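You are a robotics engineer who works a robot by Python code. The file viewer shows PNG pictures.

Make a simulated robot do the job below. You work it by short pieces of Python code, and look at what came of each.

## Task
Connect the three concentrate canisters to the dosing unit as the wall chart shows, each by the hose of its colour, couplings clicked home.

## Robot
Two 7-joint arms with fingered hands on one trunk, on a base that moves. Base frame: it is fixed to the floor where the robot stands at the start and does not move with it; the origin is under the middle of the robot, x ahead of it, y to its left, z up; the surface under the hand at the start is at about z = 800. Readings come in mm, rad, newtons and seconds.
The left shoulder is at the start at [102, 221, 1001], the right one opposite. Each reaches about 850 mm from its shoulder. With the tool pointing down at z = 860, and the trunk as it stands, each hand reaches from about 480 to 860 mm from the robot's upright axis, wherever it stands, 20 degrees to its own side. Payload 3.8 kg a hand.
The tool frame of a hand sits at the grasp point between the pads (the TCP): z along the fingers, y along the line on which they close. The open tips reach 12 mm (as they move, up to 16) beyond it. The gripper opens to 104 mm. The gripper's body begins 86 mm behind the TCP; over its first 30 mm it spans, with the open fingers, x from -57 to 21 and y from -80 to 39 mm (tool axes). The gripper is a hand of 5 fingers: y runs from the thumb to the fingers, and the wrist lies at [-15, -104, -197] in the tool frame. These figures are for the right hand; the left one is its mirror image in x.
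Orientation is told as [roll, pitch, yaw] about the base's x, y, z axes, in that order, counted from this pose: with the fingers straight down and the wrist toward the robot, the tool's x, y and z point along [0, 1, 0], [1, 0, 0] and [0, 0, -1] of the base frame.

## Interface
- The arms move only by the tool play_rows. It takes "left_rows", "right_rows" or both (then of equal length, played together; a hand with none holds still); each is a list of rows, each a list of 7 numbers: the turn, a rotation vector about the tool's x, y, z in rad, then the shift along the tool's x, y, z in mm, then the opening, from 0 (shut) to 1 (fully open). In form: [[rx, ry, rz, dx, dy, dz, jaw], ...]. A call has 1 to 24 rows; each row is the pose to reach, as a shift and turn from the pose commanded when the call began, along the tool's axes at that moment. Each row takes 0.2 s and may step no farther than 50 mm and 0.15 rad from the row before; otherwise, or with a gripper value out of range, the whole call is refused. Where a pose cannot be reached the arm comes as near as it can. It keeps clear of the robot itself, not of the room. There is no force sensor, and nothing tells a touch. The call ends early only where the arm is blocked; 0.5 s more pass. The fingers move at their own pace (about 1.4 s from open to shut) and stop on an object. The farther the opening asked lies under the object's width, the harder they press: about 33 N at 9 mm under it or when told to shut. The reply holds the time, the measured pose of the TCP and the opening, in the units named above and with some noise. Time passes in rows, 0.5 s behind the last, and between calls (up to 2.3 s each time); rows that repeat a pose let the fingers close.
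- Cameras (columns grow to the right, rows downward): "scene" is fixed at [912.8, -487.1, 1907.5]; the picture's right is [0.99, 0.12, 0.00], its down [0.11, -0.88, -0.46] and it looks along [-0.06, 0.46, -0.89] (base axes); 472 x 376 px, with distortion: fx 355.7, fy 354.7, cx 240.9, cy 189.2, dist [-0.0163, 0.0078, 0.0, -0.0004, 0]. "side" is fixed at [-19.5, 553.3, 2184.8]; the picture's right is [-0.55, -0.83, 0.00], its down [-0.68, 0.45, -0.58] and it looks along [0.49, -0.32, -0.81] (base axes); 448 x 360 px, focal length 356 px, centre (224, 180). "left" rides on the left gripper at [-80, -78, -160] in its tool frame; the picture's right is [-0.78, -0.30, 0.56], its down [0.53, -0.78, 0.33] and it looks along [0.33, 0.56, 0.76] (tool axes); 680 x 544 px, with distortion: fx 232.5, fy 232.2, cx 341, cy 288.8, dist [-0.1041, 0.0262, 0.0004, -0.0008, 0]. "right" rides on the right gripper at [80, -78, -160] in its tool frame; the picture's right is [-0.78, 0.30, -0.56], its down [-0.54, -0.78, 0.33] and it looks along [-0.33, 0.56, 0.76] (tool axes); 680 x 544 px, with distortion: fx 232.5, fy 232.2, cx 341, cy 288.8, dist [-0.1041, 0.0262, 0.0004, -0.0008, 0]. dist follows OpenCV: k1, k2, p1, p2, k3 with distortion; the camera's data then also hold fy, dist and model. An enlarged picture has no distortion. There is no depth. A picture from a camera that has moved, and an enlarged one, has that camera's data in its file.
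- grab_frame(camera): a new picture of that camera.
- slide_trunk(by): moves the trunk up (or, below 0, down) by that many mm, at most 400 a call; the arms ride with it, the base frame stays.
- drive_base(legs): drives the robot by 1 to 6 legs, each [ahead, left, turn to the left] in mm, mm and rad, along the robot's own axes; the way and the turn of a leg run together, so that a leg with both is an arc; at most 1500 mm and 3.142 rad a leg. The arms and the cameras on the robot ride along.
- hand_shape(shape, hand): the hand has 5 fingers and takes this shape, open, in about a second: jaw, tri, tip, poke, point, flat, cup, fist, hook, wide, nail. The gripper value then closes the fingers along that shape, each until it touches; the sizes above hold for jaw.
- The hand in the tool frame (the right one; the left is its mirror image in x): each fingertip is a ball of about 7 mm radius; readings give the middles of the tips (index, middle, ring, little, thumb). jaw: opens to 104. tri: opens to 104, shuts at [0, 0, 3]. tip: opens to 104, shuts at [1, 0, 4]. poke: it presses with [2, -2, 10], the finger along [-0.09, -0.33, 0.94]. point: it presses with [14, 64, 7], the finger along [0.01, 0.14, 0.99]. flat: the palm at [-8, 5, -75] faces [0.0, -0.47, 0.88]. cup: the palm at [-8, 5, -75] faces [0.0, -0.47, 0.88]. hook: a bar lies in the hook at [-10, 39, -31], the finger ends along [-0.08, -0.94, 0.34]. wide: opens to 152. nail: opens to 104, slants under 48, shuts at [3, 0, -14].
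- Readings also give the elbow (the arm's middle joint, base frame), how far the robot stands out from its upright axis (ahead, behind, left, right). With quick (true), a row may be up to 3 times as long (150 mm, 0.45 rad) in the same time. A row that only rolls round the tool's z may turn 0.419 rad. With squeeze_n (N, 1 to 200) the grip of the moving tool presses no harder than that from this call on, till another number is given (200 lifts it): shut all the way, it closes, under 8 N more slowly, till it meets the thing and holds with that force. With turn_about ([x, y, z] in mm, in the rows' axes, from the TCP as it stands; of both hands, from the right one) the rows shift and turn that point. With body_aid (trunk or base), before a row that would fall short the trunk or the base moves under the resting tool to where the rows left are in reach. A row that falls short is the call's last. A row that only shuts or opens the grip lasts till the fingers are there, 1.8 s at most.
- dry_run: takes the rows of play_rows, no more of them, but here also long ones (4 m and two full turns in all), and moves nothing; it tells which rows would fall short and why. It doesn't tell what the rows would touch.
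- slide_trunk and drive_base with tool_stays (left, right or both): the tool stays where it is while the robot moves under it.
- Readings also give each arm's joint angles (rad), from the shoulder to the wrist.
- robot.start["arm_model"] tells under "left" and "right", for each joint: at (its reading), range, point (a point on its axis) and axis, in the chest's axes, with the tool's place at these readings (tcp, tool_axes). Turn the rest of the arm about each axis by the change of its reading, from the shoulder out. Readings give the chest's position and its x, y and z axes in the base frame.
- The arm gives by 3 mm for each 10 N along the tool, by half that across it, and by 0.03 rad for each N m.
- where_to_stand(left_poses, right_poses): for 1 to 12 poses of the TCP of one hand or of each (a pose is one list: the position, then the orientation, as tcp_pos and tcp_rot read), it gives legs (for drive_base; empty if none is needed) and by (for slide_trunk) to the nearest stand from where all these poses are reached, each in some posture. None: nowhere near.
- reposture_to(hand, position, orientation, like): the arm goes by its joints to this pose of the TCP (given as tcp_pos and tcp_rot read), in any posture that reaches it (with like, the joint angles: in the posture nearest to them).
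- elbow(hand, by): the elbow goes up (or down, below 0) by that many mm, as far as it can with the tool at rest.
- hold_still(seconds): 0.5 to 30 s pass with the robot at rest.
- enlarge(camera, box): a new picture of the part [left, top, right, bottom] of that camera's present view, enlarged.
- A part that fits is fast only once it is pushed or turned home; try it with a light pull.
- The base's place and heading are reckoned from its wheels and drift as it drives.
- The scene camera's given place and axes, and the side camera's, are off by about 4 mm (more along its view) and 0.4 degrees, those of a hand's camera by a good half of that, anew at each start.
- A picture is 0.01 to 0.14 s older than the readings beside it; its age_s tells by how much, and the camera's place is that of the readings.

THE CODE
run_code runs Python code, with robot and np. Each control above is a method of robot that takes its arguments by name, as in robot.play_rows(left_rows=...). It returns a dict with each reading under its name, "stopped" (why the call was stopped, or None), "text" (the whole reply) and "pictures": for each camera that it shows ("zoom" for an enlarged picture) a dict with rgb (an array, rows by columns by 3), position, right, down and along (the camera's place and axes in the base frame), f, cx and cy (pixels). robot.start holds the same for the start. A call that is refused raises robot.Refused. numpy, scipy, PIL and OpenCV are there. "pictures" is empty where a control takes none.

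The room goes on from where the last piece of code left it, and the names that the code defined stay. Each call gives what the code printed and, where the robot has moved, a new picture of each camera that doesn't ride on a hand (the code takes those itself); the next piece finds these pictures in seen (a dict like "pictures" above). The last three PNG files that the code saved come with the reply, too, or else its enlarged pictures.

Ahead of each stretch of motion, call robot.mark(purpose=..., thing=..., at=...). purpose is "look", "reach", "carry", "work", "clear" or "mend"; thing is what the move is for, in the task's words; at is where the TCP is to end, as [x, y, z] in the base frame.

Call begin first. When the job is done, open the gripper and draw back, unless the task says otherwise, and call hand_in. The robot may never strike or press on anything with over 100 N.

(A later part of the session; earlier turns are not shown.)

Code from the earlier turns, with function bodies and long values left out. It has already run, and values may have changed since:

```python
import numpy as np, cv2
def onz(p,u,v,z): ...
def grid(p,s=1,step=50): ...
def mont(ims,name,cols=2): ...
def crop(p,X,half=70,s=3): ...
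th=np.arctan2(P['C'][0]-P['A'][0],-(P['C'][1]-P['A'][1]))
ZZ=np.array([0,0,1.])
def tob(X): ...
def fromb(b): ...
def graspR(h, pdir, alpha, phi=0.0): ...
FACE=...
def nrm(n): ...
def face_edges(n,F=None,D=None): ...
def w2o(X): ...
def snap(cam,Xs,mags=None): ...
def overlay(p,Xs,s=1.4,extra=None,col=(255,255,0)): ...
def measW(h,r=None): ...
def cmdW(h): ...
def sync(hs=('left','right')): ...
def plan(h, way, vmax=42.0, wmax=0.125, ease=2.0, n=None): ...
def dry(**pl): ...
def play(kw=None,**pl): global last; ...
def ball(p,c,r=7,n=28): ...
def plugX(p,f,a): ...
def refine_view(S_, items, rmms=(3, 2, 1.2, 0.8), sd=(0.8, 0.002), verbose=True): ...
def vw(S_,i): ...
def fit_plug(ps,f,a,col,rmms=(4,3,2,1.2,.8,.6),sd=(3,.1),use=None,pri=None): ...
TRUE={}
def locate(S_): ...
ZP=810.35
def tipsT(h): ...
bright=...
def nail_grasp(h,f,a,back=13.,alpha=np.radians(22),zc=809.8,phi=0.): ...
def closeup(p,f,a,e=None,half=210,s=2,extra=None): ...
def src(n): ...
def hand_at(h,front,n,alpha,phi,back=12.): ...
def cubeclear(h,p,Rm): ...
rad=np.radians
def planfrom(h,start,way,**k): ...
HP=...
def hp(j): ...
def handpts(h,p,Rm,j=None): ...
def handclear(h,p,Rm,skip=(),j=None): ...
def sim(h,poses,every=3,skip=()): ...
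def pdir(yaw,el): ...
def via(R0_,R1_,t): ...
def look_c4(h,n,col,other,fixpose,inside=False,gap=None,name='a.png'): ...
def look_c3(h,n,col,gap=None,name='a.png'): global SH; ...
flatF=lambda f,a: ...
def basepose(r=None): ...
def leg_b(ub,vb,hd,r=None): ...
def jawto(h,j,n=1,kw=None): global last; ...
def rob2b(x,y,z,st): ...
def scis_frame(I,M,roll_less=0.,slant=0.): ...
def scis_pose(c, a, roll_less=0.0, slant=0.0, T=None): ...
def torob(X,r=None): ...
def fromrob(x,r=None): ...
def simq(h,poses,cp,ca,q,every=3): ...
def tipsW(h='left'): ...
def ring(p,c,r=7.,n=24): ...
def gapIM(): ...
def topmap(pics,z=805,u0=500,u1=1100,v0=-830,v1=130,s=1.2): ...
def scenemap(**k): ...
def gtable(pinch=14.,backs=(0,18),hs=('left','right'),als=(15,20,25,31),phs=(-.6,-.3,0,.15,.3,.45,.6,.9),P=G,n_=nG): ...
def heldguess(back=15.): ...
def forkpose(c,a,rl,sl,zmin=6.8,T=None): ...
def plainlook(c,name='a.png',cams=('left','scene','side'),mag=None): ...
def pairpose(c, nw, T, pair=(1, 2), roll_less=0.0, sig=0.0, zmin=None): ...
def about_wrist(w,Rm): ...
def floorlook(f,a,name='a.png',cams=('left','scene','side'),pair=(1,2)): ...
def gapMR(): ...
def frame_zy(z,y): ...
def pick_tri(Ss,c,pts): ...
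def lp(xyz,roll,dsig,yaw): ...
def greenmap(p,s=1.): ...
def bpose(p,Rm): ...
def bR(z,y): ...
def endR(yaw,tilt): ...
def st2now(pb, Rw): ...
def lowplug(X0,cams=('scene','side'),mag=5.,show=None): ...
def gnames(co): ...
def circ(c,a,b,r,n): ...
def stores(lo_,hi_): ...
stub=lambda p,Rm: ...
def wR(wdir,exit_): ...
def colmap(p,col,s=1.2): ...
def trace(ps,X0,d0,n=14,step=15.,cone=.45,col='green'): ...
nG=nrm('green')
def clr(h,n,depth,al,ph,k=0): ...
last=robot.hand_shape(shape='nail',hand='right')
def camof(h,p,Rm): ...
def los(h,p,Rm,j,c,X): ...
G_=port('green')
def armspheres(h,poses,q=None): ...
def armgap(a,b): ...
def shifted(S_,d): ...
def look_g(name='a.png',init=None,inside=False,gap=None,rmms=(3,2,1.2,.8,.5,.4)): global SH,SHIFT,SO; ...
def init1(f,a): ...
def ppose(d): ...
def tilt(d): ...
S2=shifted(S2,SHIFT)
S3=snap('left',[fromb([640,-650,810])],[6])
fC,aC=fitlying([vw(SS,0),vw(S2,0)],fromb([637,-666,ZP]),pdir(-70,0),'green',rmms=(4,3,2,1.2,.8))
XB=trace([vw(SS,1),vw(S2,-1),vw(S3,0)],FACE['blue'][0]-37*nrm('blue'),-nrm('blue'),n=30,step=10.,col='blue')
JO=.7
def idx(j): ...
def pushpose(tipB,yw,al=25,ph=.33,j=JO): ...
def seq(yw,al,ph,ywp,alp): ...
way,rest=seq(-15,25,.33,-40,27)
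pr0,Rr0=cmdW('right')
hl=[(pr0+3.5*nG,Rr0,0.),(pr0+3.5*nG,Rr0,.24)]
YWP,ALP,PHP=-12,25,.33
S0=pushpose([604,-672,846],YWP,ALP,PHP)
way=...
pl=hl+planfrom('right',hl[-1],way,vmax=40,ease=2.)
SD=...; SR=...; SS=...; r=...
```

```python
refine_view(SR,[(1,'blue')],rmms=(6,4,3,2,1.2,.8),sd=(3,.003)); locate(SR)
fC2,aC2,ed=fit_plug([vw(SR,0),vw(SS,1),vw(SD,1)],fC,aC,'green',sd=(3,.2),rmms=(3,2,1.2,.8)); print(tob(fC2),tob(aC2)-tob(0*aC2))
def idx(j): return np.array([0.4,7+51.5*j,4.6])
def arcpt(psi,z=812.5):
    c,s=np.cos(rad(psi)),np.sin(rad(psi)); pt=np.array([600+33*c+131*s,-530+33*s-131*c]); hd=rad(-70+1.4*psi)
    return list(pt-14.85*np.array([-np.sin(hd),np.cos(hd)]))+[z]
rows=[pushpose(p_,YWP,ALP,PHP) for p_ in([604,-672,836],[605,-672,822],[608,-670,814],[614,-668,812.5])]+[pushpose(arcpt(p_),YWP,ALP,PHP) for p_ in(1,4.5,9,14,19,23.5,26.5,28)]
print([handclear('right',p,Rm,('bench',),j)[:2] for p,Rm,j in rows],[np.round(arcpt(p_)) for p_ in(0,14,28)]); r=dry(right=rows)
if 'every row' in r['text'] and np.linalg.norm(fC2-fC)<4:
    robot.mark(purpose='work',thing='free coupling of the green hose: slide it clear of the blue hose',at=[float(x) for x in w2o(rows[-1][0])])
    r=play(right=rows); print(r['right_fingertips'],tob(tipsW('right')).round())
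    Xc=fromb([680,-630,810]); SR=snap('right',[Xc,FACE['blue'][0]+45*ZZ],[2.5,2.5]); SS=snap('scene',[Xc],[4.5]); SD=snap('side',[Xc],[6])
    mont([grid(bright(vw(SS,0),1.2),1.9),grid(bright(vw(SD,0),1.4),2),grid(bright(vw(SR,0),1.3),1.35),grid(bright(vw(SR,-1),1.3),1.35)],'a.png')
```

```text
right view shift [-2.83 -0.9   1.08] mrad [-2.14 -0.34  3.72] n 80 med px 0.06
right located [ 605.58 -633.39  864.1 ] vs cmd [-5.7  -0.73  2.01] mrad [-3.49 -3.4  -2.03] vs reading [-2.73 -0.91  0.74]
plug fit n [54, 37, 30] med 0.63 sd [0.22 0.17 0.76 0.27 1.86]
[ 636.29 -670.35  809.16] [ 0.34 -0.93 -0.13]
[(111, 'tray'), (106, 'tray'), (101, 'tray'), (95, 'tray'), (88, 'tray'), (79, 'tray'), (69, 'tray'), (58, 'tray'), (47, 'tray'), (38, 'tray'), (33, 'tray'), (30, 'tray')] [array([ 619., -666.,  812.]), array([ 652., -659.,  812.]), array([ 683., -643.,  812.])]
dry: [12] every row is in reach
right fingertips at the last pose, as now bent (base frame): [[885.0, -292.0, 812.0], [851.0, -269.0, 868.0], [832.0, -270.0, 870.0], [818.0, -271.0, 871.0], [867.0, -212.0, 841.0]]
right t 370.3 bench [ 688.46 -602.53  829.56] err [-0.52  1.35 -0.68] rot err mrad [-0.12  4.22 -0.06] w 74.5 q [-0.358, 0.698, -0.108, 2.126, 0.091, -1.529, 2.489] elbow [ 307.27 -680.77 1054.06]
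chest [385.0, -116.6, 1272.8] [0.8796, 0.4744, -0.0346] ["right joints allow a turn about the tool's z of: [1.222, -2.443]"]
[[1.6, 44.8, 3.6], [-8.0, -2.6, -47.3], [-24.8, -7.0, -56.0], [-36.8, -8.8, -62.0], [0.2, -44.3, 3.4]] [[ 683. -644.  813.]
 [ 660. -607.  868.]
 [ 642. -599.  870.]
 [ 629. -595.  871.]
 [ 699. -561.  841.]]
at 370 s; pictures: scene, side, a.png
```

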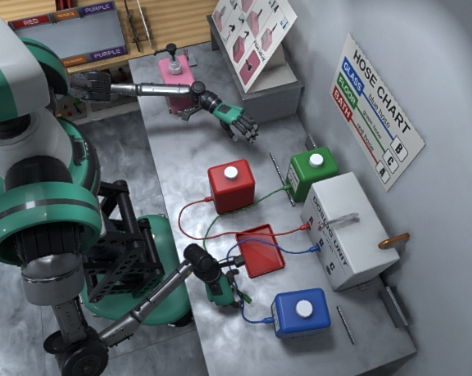

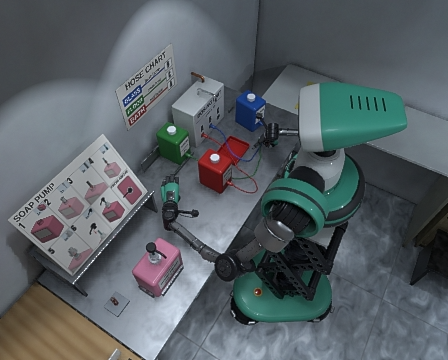

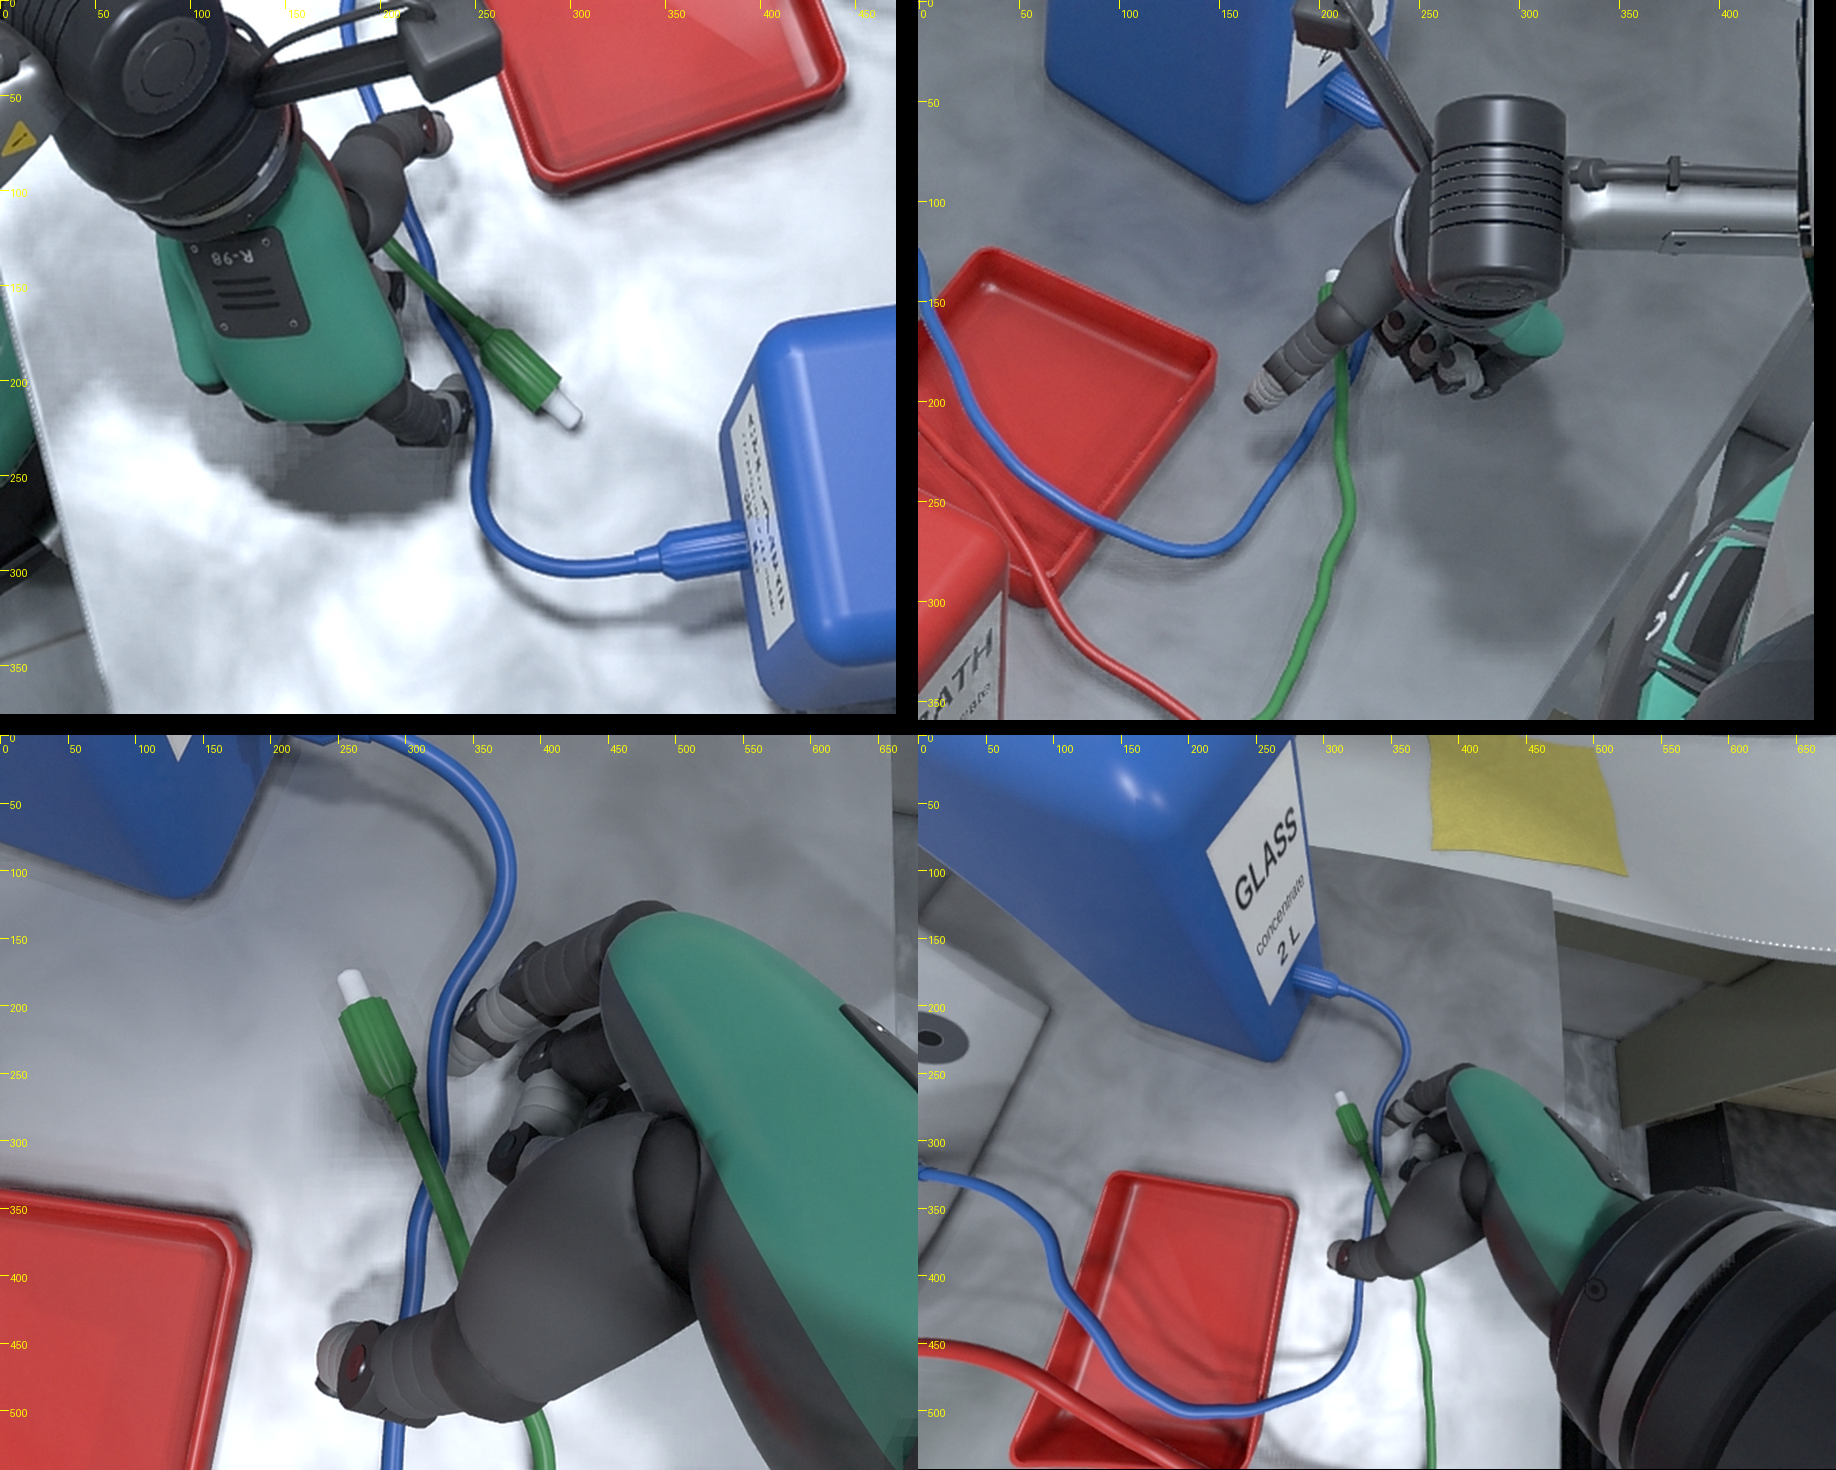

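```python
rows=[pushpose(p_,YWP,ALP,PHP) for p_ in([679,-645,812.5],[669,-650,812.5],[656,-656,813],[643,-662,813.5],[630,-667,816],[621,-670,826],[619,-668,842],[621,-664,853])]
robot.mark(purpose='clear',thing='blue hose and free green coupling',at=[float(x) for x in w2o(rows[-1][0])])
r=play(right=rows); print(r['right_fingertips'],tob(tipsW('right')).round())
Xc=fromb([690,-635,810]); SR=snap('right',[Xc,FACE['blue'][0]+45*ZZ],[3,2.5]); SS=snap('scene',[Xc,Xc],[4.5,6]); SD=snap('side',[Xc],[6])
mont([grid(bright(vw(SS,0),1.2),1.9),grid(bright(vw(SD,0),1.4),2),grid(bright(vw(SR,0),1.3),1.35),grid(bright(vw(SR,-1),1.3),1.35)],'a.png')
```

```text
right t 372.3 bench [ 627.92 -625.38  868.46] err [ 0.98 -0.43 -2.28] rot err mrad [-0.12  4.22 -0.06] w 75.0 q [-0.719, 0.771, 0.154, 2.375, 0.159, -1.506, 2.522] elbow [ 245.87 -705.75 1105.06]
chest [385.2, -116.5, 1273.3] [0.8796, 0.4744, -0.0345] ["right joints allow a turn about the tool's z of: [1.047, -6.283]"]
[[-0.7, 43.1, 3.7], [-8.0, -2.6, -47.3], [-24.8, -7.0, -56.0], [-36.8, -8.8, -62.0], [0.2, -44.3, 3.4]] [[ 621. -664.  851.]
 [ 599. -630.  907.]
 [ 582. -622.  909.]
 [ 569. -618.  910.]
 [ 638. -584.  880.]]
at 372 s; pictures: scene, side, a.png
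```

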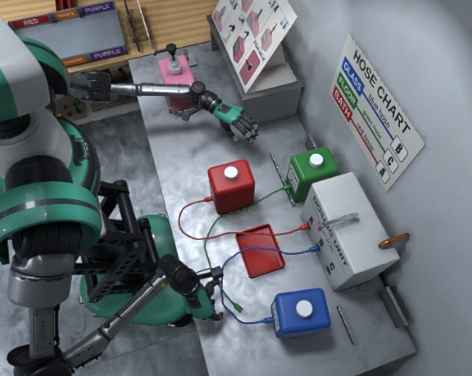

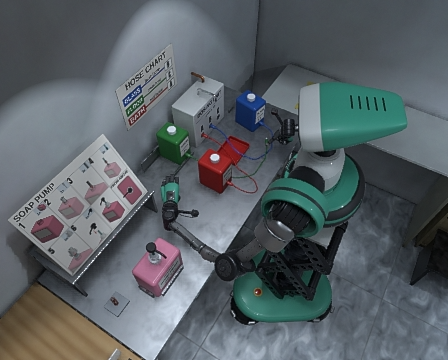

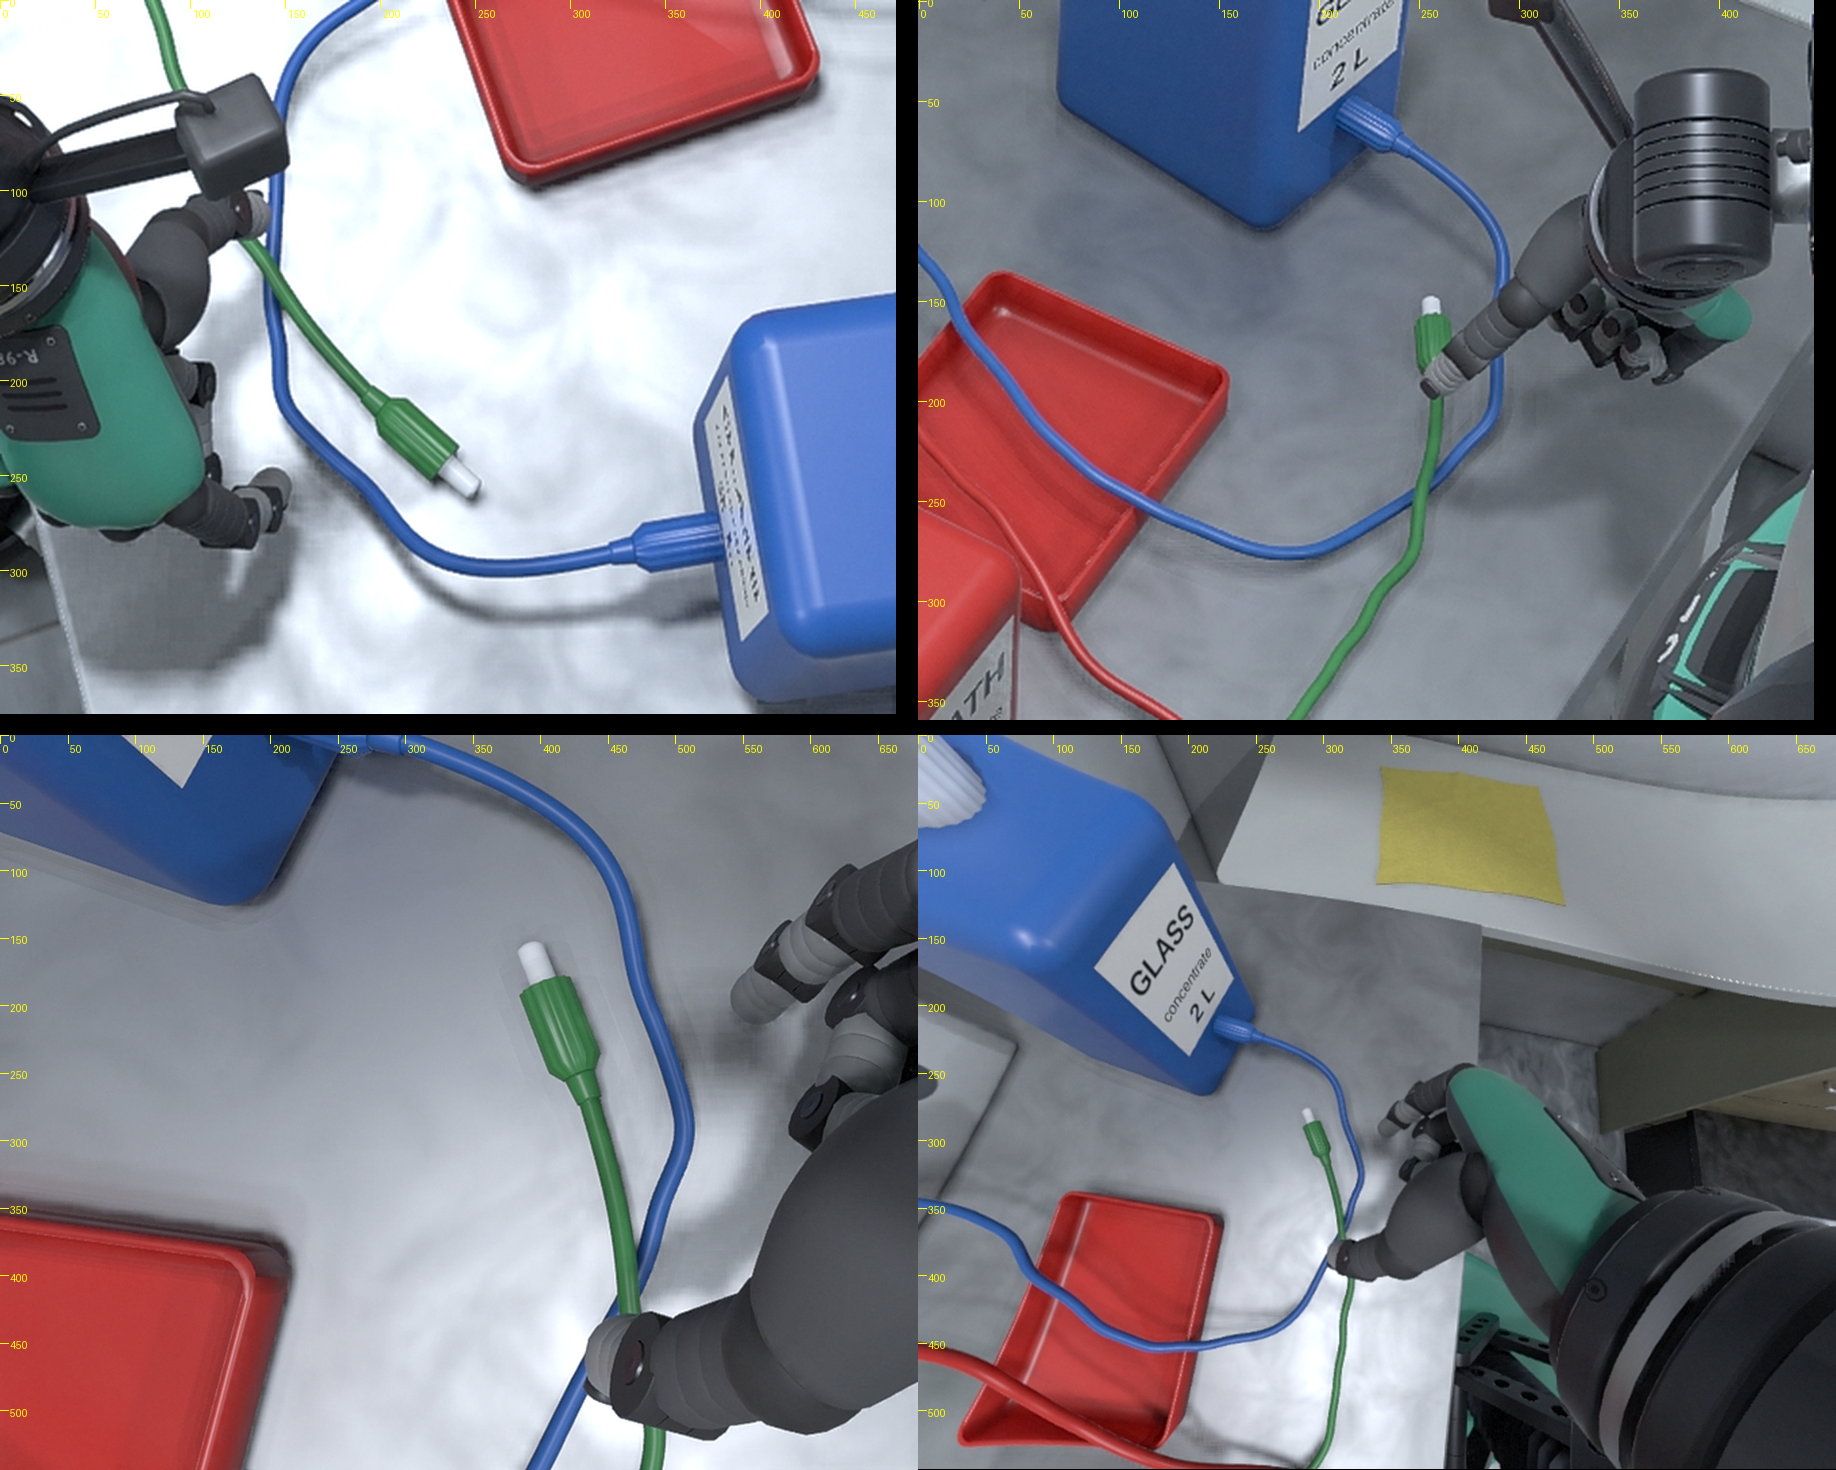

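```python
refine_view(SR,[(1,'blue')],rmms=(6,4,3,2,1.2,.8),sd=(3,.003)); locate(SR)
f0=onz(vw(SS,0),448/1.9,464/1.9,ZP); b0=onz(vw(SS,0),372/1.9,398/1.9,ZP); a0=(f0-b0)/np.linalg.norm(f0-b0)
fC,aC,ed=fit_plug([vw(SR,0),vw(SS,1),vw(SD,0)],f0,a0,'green',sd=(3,.2),rmms=(3,2,1.2,.8)); print(tob(fC),np.degrees(np.arctan2(aC[1],aC[0])-th),np.degrees(np.arcsin(aC[2])))
lC=np.cross(ZZ,aC); lC/=np.linalg.norm(lC)
ps=[vw(SS,0),vw(SR,-1),vw(SD,0)]
XB=trace(ps,FACE['blue'][0]-37*nrm('blue'),-nrm('blue'),n=26,step=10.,col='blue'); print(np.c_[tob(XB),(XB-fC)@aC,(XB-fC)@lC].round().tolist()[3:])
XG=trace(ps,fC-36*aC,-aC,n=12,step=12.); print(tob(XG).round().tolist())
print(hp(.24)[:8].round(1)); print(hp(0.)[:8].round(1))
for pos,yw in(([700,-642],-50),([708,-638],-45),([712,-645],-56),([705,-635],-40)):
    a_=pdir(yw,0); out=[]
    for al in(24,28):
        p,Rm=nail_grasp('right',fromb(pos+[ZP])+16*a_,a_,16,rad(al)); A_,ra=handpts('right',p,Rm,.22)
        out.append((handclear('right',p,Rm,('bench',),.22)[:2],round(cubeclear('right',p,Rm)[0]),round((np.linalg.norm((A_[:,None]-XB[None])[...,:2],axis=2)-ra[:,None])[A_[:,2]<830].min()-3)))
    print(pos,yw,out)
mont([overlay(bright(p,1.3),np.vstack([plugX(p,fC,aC),XB,XG]),s) for p,s in((vw(SS,0),1.9),(vw(SR,0),1.35))],'a.png')
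```

```text
right view shift [-1.46 -1.5   0.46] mrad [-0.28 -0.38  2.46] n 80 med px 0.07
right located [ 625.61 -625.23  869.41] vs cmd [-1.33 -0.28 -1.32] mrad [-0.72  5.18 -3.18] vs reading [-2.32  0.15  0.95]
plug fit n [72, 67, 49] med 0.82 sd [0.18 0.14 0.53 0.36 1.44]
[ 676.41 -669.07  810.44] -58.97705959323656 -3.5628759286119376
[[688.0, -713.0, 846.0, 41.0, -13.0], [678.0, -710.0, 843.0, 34.0, -19.0], [670.0, -706.0, 840.0, 26.0, -24.0], [662.0, -700.0, 837.0, 17.0, -28.0], [657.0, -692.0, 834.0, 8.0, -29.0], [654.0, -683.0, 834.0, -1.0, -26.0], [651.0, -674.0, 839.0, -10.0, -25.0], [648.0, -669.0, 846.0, -17.0, -24.0], [646.0, -667.0, 856.0, -20.0, -25.0], [646.0, -668.0, 866.0, -19.0, -25.0], [649.0, -667.0, 875.0, -20.0, -23.0], [648.0, -663.0, 884.0, -25.0, -21.0], [645.0, -655.0, 891.0, -33.0, -20.0], [641.0, -648.0, 896.0, -41.0, -19.0], [637.0, -640.0, 899.0, -51.0, -19.0], [633.0, -631.0, 901.0, -61.0, -18.0], [632.0, -622.0, 907.0, -69.0, -14.0], [632.0, -617.0, 915.0, -74.0, -11.0], [633.0, -615.0, 925.0, -75.0, -10.0], [633.0, -618.0, 935.0, -74.0, -11.0], [632.0, -624.0, 943.0, -70.0, -15.0], [634.0, -629.0, 951.0, -65.0, -16.0], [635.0, -631.0, 961.0, -64.0, -16.0], [635.0, -629.0, 971.0, -66.0, -15.0]]
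[[658.0, -638.0, 813.0], [654.0, -627.0, 812.0], [647.0, -617.0, 810.0], [643.0, -606.0, 809.0], [641.0, -595.0, 805.0], [638.0, -583.0, 805.0], [632.0, -573.0, 805.0], [628.0, -561.0, 805.0], [626.0, -550.0, 805.0], [628.0, -538.0, 805.0], [628.0, -526.0, 805.0], [627.0, -514.0, 807.0], [626.0, -502.0, 807.0]]
[[  2.2  19.8 -13.4   7. ]
 [  2.2 -21.  -14.2   7. ]
 [  4.   37.  -19.2   8.5]
 [  6.   48.8 -40.8   9. ]
 [  7.   37.4 -58.    9.5]
 [  2.  -43.2 -20.6   9. ]
 [ -9.    3.  -33.6   8.5]
 [-10.   32.  -31.    8.5]]
[[  3.   11.  -13.    7. ]
 [  3.  -13.  -14.    7. ]
 [  4.   29.  -20.    8.5]
 [  6.   44.  -40.    9. ]
 [  7.   35.  -58.    9.5]
 [  2.  -36.  -21.    9. ]
 [ -9.    3.  -40.    8.5]
 [-10.   32.  -32.9   8.5]]
[700, -642] -50 [((13, 'tray'), 64, 5), ((11, 'tray'), 73, 5)]
[708, -638] -45 [((9, 'tray'), 74, 11), ((8, 'tray'), 82, 11)]
[712, -645] -56 [((14, 'tray'), 55, 19), ((12, 'tray'), 64, 19)]
[705, -635] -40 [((5, 'tray'), 83, 7), ((5, 'tray'), 91, 6)]
at 372 s; pictures: a.png
```

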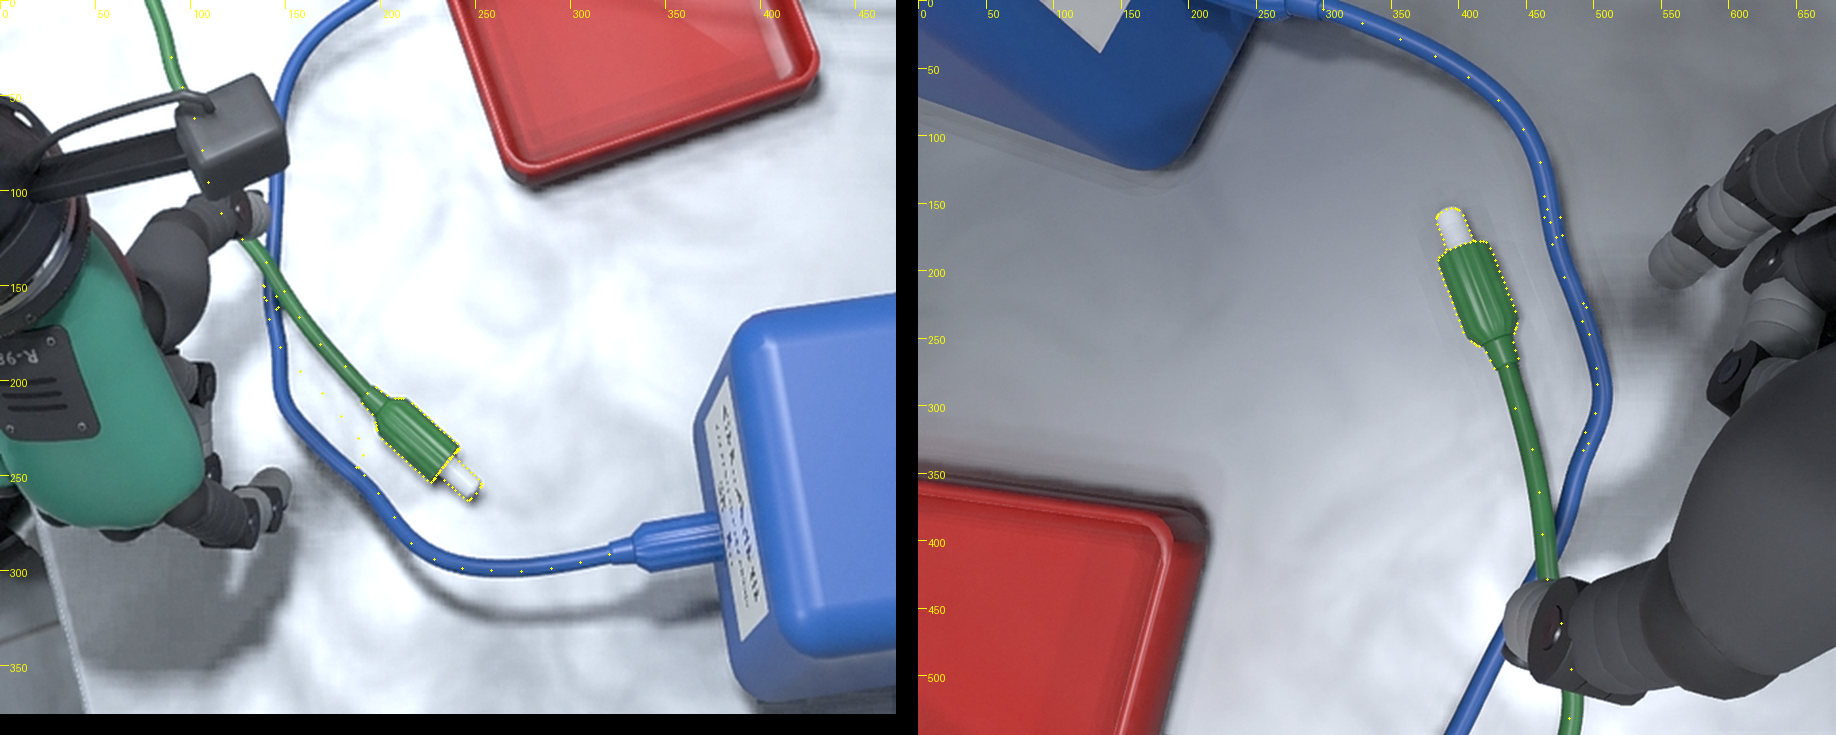

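```python
def idx(j): return np.array([0.,7+51.5*j,4.])
def arc2(psi,z=812.5,lat_=14.85):
    c,s=np.cos(rad(psi)),np.sin(rad(psi)); pt=np.array([627+45.3*c+142.2*s,-520+45.3*s-142.2*c]); hd=rad(-59+1.1*psi)
    return list(pt-lat_*np.array([-np.sin(hd),np.cos(hd)]))+[z]
pts_=[([628,-665,852],-12),([645,-668,848],-13),(arc2(0,838,16),-14),(arc2(0,826,16.3),-15),(arc2(0,817,16.3),-16),(arc2(0,813,16),-17),(arc2(2),-18),(arc2(6),-20),(arc2(11),-22),(arc2(16),-24),(arc2(19.3),-25),(arc2(20.5),-26),(arc2(19.5),-26),(arc2(17,813),-26),(arc2(14,815),-26),(arc2(12.5,819),-26)]
rows=[pushpose(p_,yw,ALP+1,PHP) for p_,yw in pts_]
print([handclear('right',p,Rm,('bench',),j)[:2] for p,Rm,j in rows],[np.round(arc2(p_)) for p_ in(0,10,20.5)],[round(cubeclear('right',p,Rm)[0]) for p,Rm,j in rows[::4]]); r=dry(right=rows)
if 'every row' in r['text'] and min(handclear('right',p,Rm,('bench',),j)[0] for p,Rm,j in rows)>5:
    robot.mark(purpose='work',thing='free coupling of the green hose: slide it clear of the blue hose',at=[float(x) for x in w2o(rows[-5][0])])
    r=play(right=rows); print(r['right_fingertips'],tob(tipsW('right')).round())
    Xc=fromb([705,-635,810]); SR=snap('right',[Xc,FACE['blue'][0]+45*ZZ],[3,2.]); SS=snap('scene',[Xc,Xc],[4.5,6]); SD=snap('side',[Xc],[6])
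    mont([grid(bright(vw(SS,0),1.2),1.9),grid(bright(vw(SD,0),1.4),2),grid(bright(vw(SR,0),1.3),1.35),grid(bright(vw(SR,-1),1.3),1.35)],'a.png')
```

```text
[(97, 'tray'), (80, 'tray'), (62, 'tray'), (54, 'tray'), (48, 'tray'), (45, 'tray'), (38, 'tray'), (27, 'tray'), (17, 'tray'), (14, 'tray'), (14, 'tray'), (14, 'tray'), (14, 'tray'), (14, 'tray'), (16, 'tray'), (20, 'tray')] [array([ 660., -670.,  812.]), array([ 685., -662.,  812.]), array([ 710., -649.,  812.])] [162, 116, 97, 94]
dry: [16] every row is in reach
right fingertips at the last pose, as now bent (base frame): [[901.0, -303.0, 819.0], [873.0, -272.0, 875.0], [854.0, -268.0, 877.0], [841.0, -266.0, 878.0], [903.0, -220.0, 849.0]]
right t 375.9 bench [ 709.2  -621.87  837.76] err [1.97 1.28 1.41] rot err mrad [5.99 3.17 4.77] w 74.4 q [-0.223, 0.644, -0.124, 2.044, 0.075, -1.665, 2.635] elbow [ 334.02 -665.48 1038.36]
chest [385.0, -116.6, 1273.1] [0.8796, 0.4745, -0.0344] ["right joints allow a turn about the tool's z of: [1.047, -2.967]"]
[[0.2, 43.7, 4.4], [-8.0, -2.6, -47.3], [-24.8, -7.0, -56.0], [-36.8, -8.8, -62.0], [0.2, -44.3, 3.4]] [[ 694. -659.  820.]
 [ 680. -619.  876.]
 [ 664. -607.  878.]
 [ 653. -600.  878.]
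 [ 729. -584.  849.]]
at 376 s; pictures: scene, side, a.png
```

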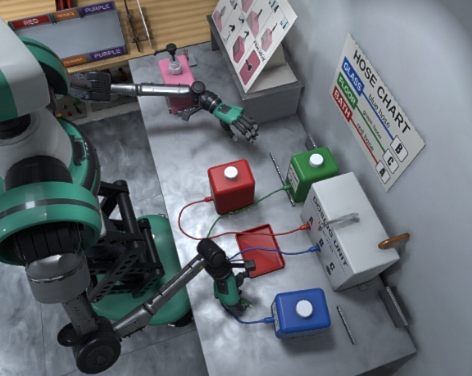

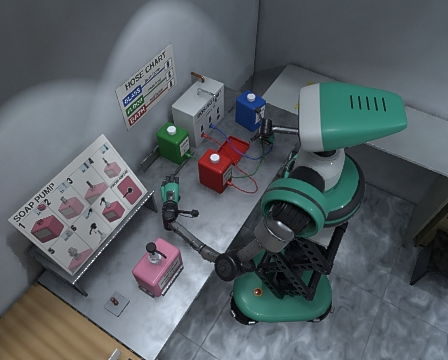

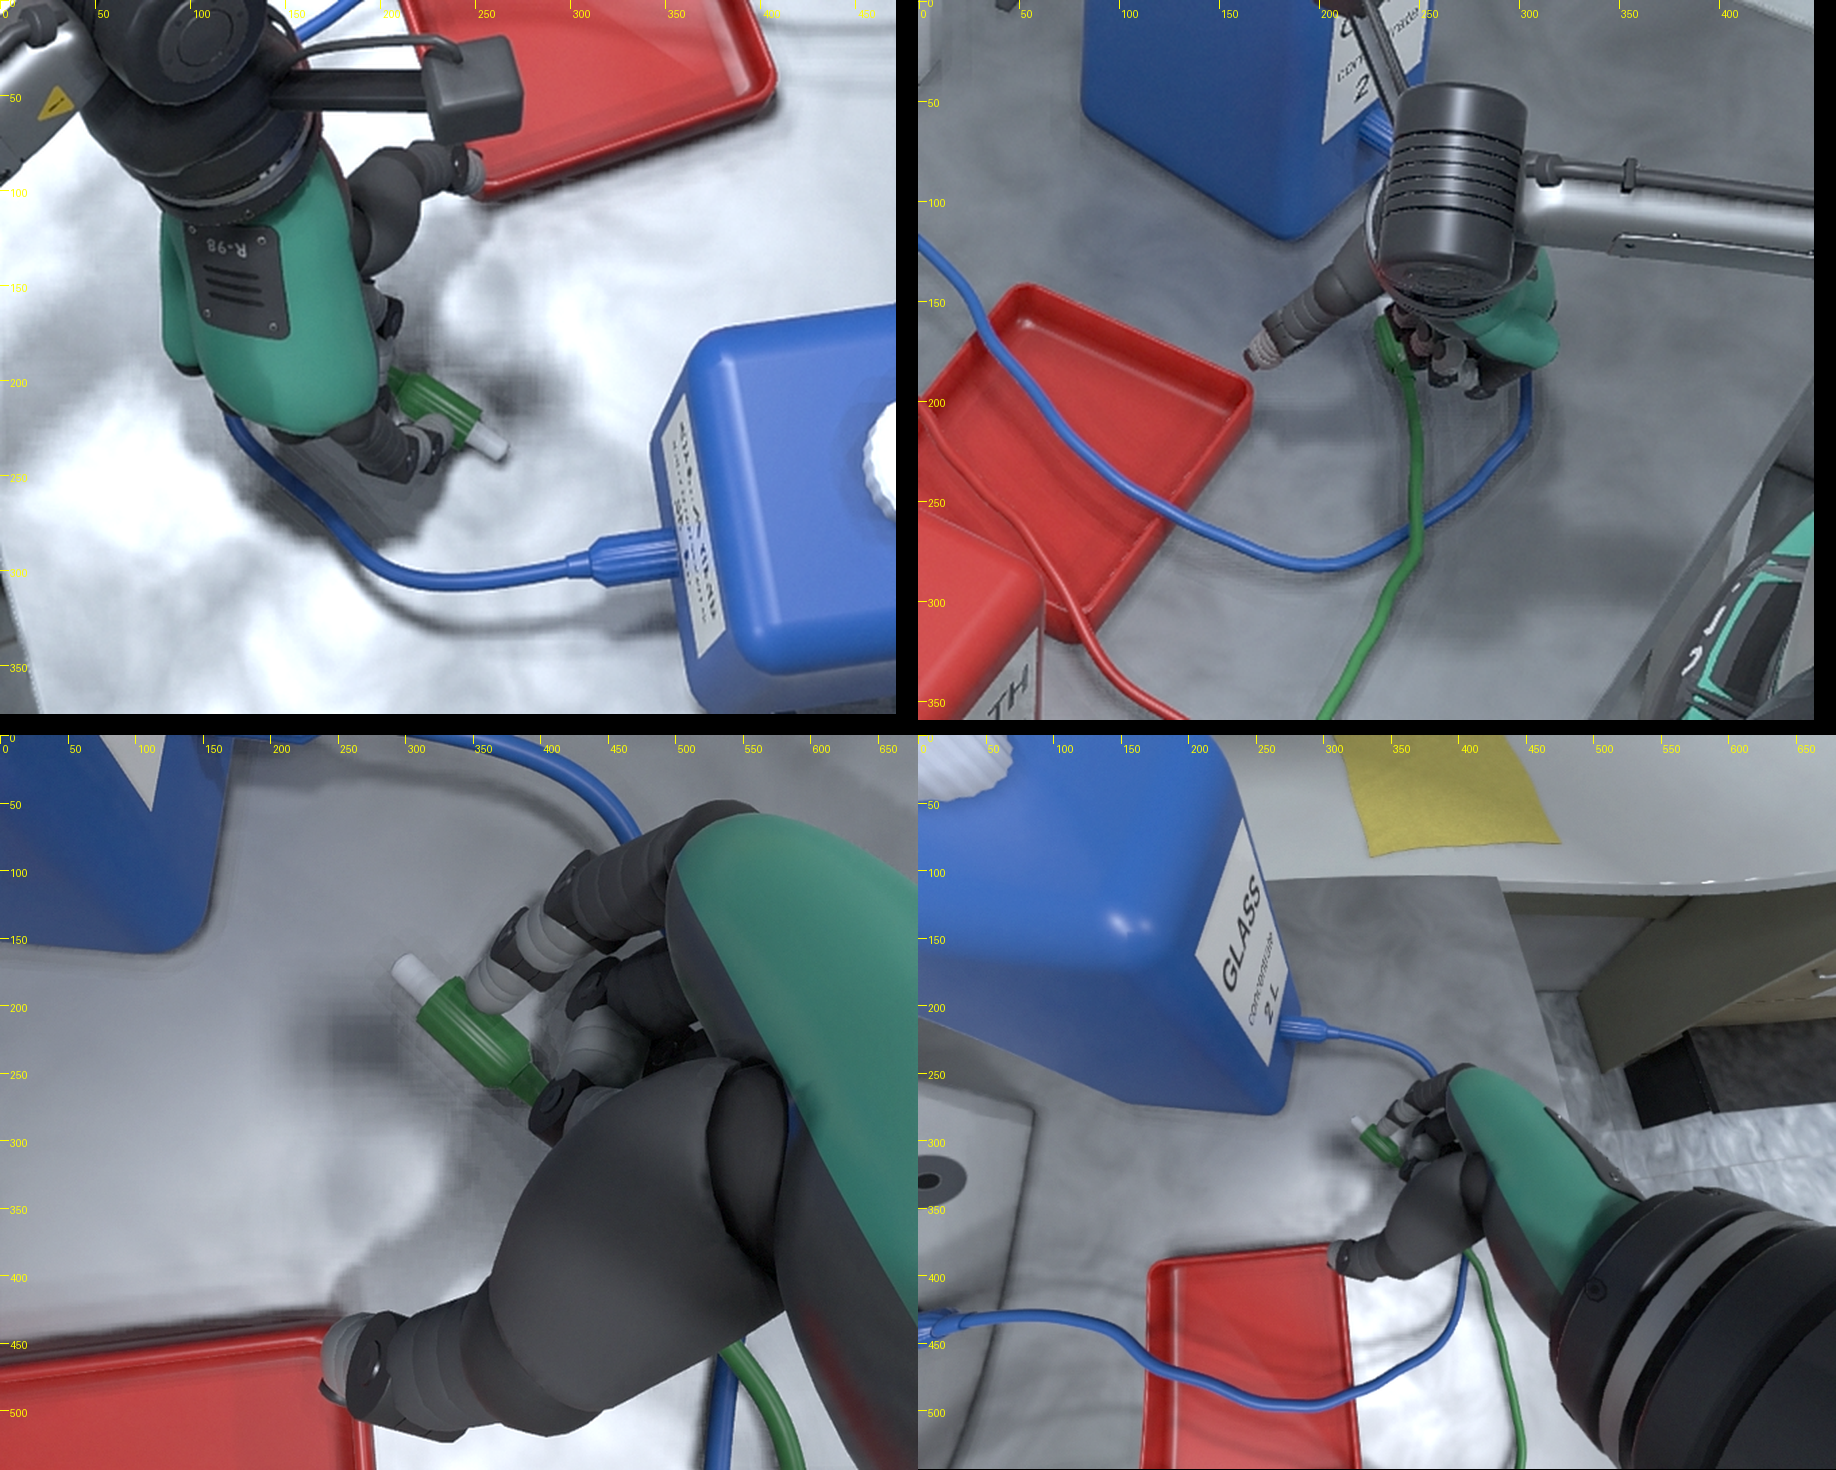

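```python
refine_view(SR,[(1,'blue')],rmms=(6,4,3,2,1.2,.8),sd=(3,.003)); locate(SR)
f0=onz(vw(SS,0),472/1.9,428/1.9,ZP); b0=onz(vw(SS,0),395/1.9,378/1.9,ZP); a0=(f0-b0)/np.linalg.norm(f0-b0)
SR2=snap('right',[f0-10*a0],[6]); SR2['pose']=SR['pose']
fC,aC,ed=fit_plug([vw(SR2,0),vw(SS,1)],f0,a0,'green',sd=(3,.2),rmms=(3,2,1.2,.8)); print(tob(fC),np.degrees(np.arctan2(aC[1],aC[0])-th),np.degrees(np.arcsin(aC[2])))
lC=np.cross(ZZ,aC); lC/=np.linalg.norm(lC); T_=tipsT('right'); d=T_[0]-fC; print('index s,lat,up',d@aC,d@lC,d@np.cross(aC,lC),'dist',np.linalg.norm(d-(d@aC)*aC))
XB=np.array([onz(vw(SS,0),x/1.9,y/1.9,z) for x,y,z in((228,425,812),(255,465,816),(290,495,820),(325,520,824),(350,550,829),(380,572,834),(420,583,840))]); print(np.c_[tob(XB),(XB-fC)@aC,(XB-fC)@lC].round())
print(sorted(HP)); 
mont([closeup(vw(SR2,0),fC,aC,ed[0],240,2,ball(vw(SR2,0),T_[0])),closeup(vw(SS,1),fC,aC,ed[1],120,4,ball(vw(SS,1),T_[0]))],'a.png')
```

```text
right view shift [-3.22 -1.25  0.35] mrad [-0.53  0.3   3.92] n 80 med px 0.07
right located [ 707.69 -622.67  838.11] vs cmd [0.47 0.48 1.76] mrad [5.21 1.98 2.51] vs reading [-1.51 -0.8   0.35]
plug fit n [64, 57] med 0.56 sd [0.07 0.09 0.38 0.22 0.79]
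[ 704.37 -660.79  811.01] -50.57142621119622 -4.602144965554322
index s,lat,up -9.454993916478458 -8.732767685325147 8.383081891491624 dist 12.105258916905244
[[ 625. -633.  812.  -72.  -44.]
 [ 630. -649.  816.  -57.  -50.]
 [ 638. -663.  820.  -41.  -52.]
 [ 647. -675.  824.  -27.  -53.]
 [ 652. -687.  829.  -15.  -57.]
 [ 659. -697.  834.   -2.  -58.]
 [ 670. -705.  840.   10.  -55.]]
[0.0, 0.3, 0.48, 1.0]
at 376 s; pictures: a.png
```

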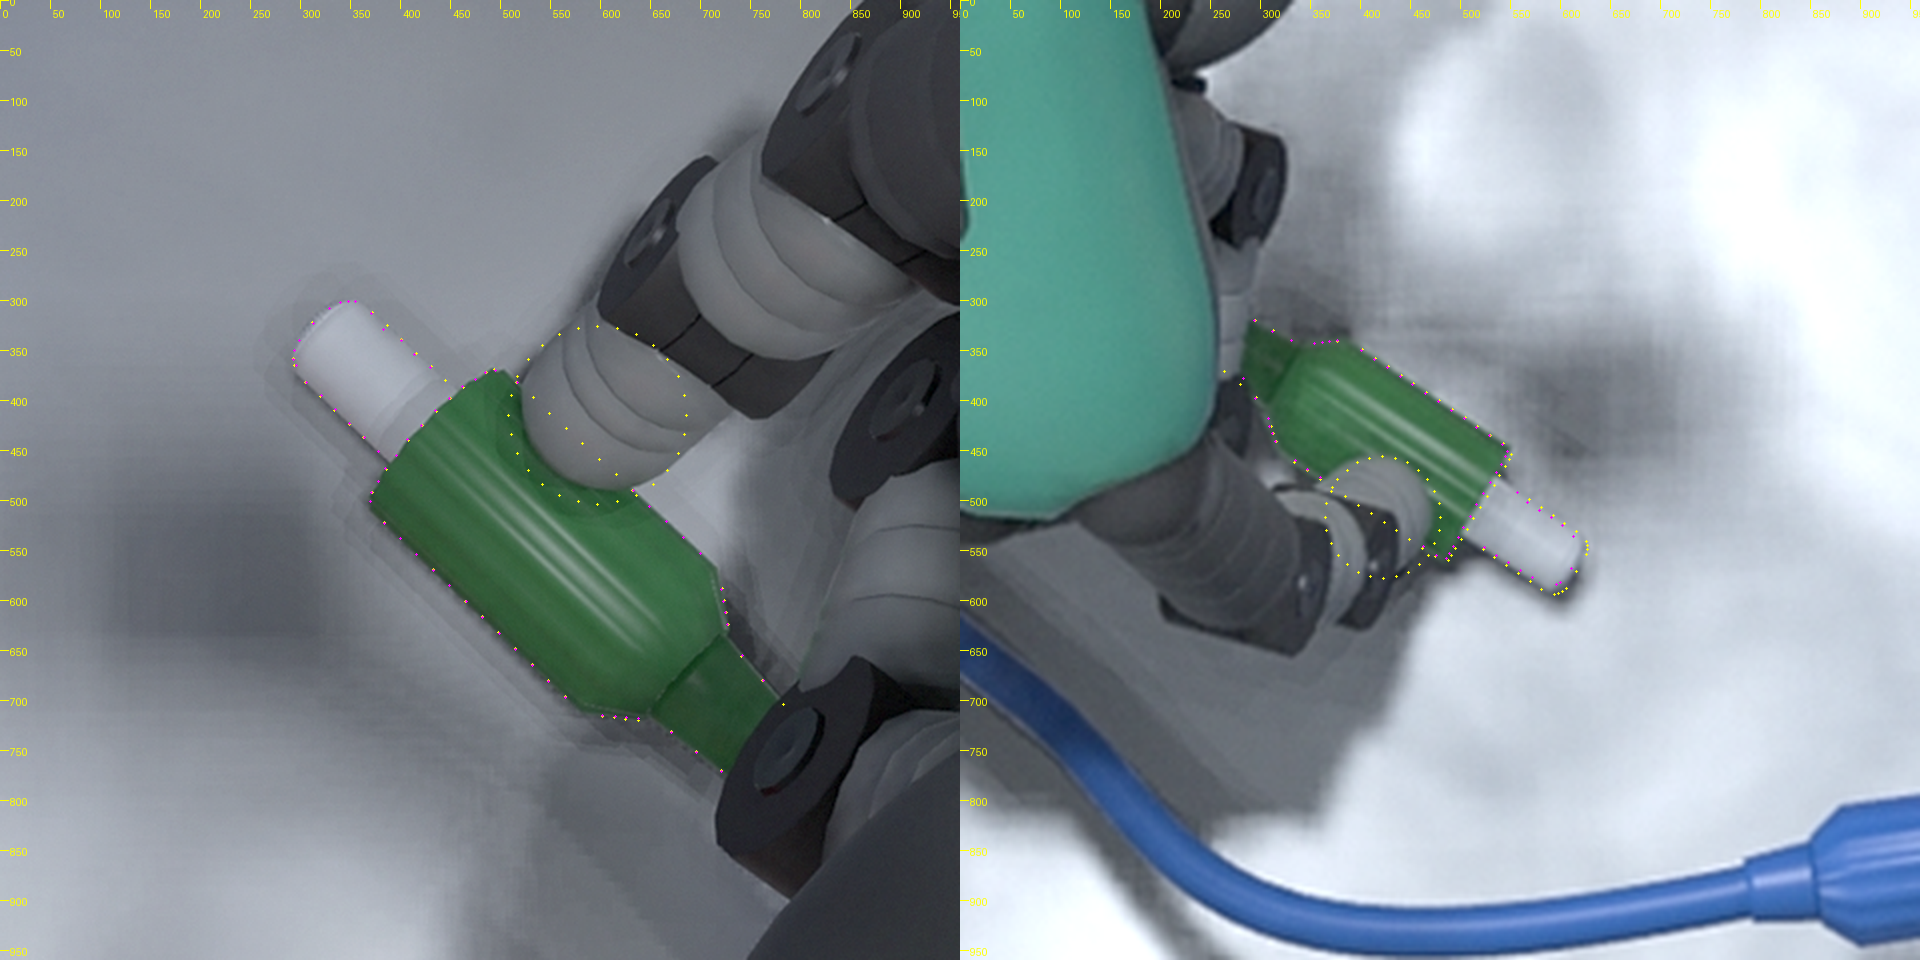

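```python
OFF=TRUE['right'][0]-measW('right')[0]; RoffR=TRUE['right'][1]@measW('right')[1].T
def tp(tipB,yw,ph,j,ix,al=26):
    Rm=graspR('right',pdir(yw,0),rad(al),ph); return fromb(tipB)-Rm@np.array(ix),Rm,j
def ixg(j): return np.array([np.interp(j,[.46,.7],[3.5,.2]),np.interp(j,[0,.24,.46,.7],[7.5,19.8,31.2,43.5]),np.interp(j,[.46,.7],[-14.,4.4])])
TIP=[688.5,-655.5]
a_=pdir(-48,0); pgC,RgC=nail_grasp('right',fromb([701,-644.5,ZP])+16*a_,a_,16,rad(26))
test=[tp([691,-658,817],-30,.33,.7,ixg(.7)),tp(TIP+[813.5],-36,.31,.63,ixg(.63)),tp(TIP+[813.5],-40,.28,.5,ixg(.5)),tp(TIP+[812.5],-44,.2,.38,ixg(.38)),tp(TIP+[811.5],-47,.08,.26,ixg(.26)),(pgC,RgC,.17),(pgC+24*ZZ,RgC,0.),(*hand_at('right',fromb([770,-635,870]),pdir(-25,0),rad(30),.15,16.),0.)]
r=dry(right=test); print([handclear('right',p,Rm,('bench',),j)[:2] for p,Rm,j in test],[round(cubeclear('right',p,Rm)[0]) for p,Rm,j in test])
def tipnow():
    p,Rm=measW('right'); p=p+OFF; Rm=RoffR@Rm; ix=np.array(last['right_fingertips'][0]); return p,Rm,ix,tob(p+Rm@ix)
if 'every row' in r['text']:
    robot.mark(purpose='reach',thing='free coupling of the green hose',at=[float(x) for x in w2o(pgC)])
    r=play(right=[tp([692,-659,818],-28,.33,.7,ixg(.7)),tp([690.5,-657.5,815.5],-32,.32,.68,ixg(.68)),tp(TIP+[814],-35,.31,.65,ixg(.65)),tp(TIP+[813.5],-36,.31,.63,ixg(.63))])
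    print(tipnow()[2:],last['right_fingertips'][4])
    SR=snap('right',[fC-10*aC],[4]); grid(bright(vw(SR,0),1.4),1.3).save('a.png')
```

```text
dry: [8] every row is in reach
right fingertips at the last pose, as now bent (base frame): [[954.0, -289.0, 846.0], [922.0, -248.0, 893.0], [902.0, -244.0, 892.0], [889.0, -242.0, 892.0], [954.0, -202.0, 860.0]]
[(18, 'tray'), (8, 'tray'), (12, 'tray'), (9, 'tray'), (13, 'tray'), (13, 'tray'), (28, 'tray'), (26, 'blue')] [96, 87, 75, 69, 68, 68, 77, 123]
right t 377.5 bench [ 711.91 -622.67  822.96] err [ 1.33  1.37 -1.41] rot err mrad [-3.98 -2.07 -0.87] w 70.6 q [-0.15, 0.473, -0.12, 1.946, -0.086, -1.751, 2.677] elbow [ 342.87 -624.35 1010.26]
chest [385.0, -116.7, 1273.3] [0.8796, 0.4745, -0.0344] ["right joints allow a turn about the tool's z of: [3.142, -3.316]"]
(array([ 0.8, 29.7,  2.7]), array([ 695.65, -646.97,  812.33])) [1.4, -30.4, 3.4]
at 378 s; pictures: scene, side, a.png
```

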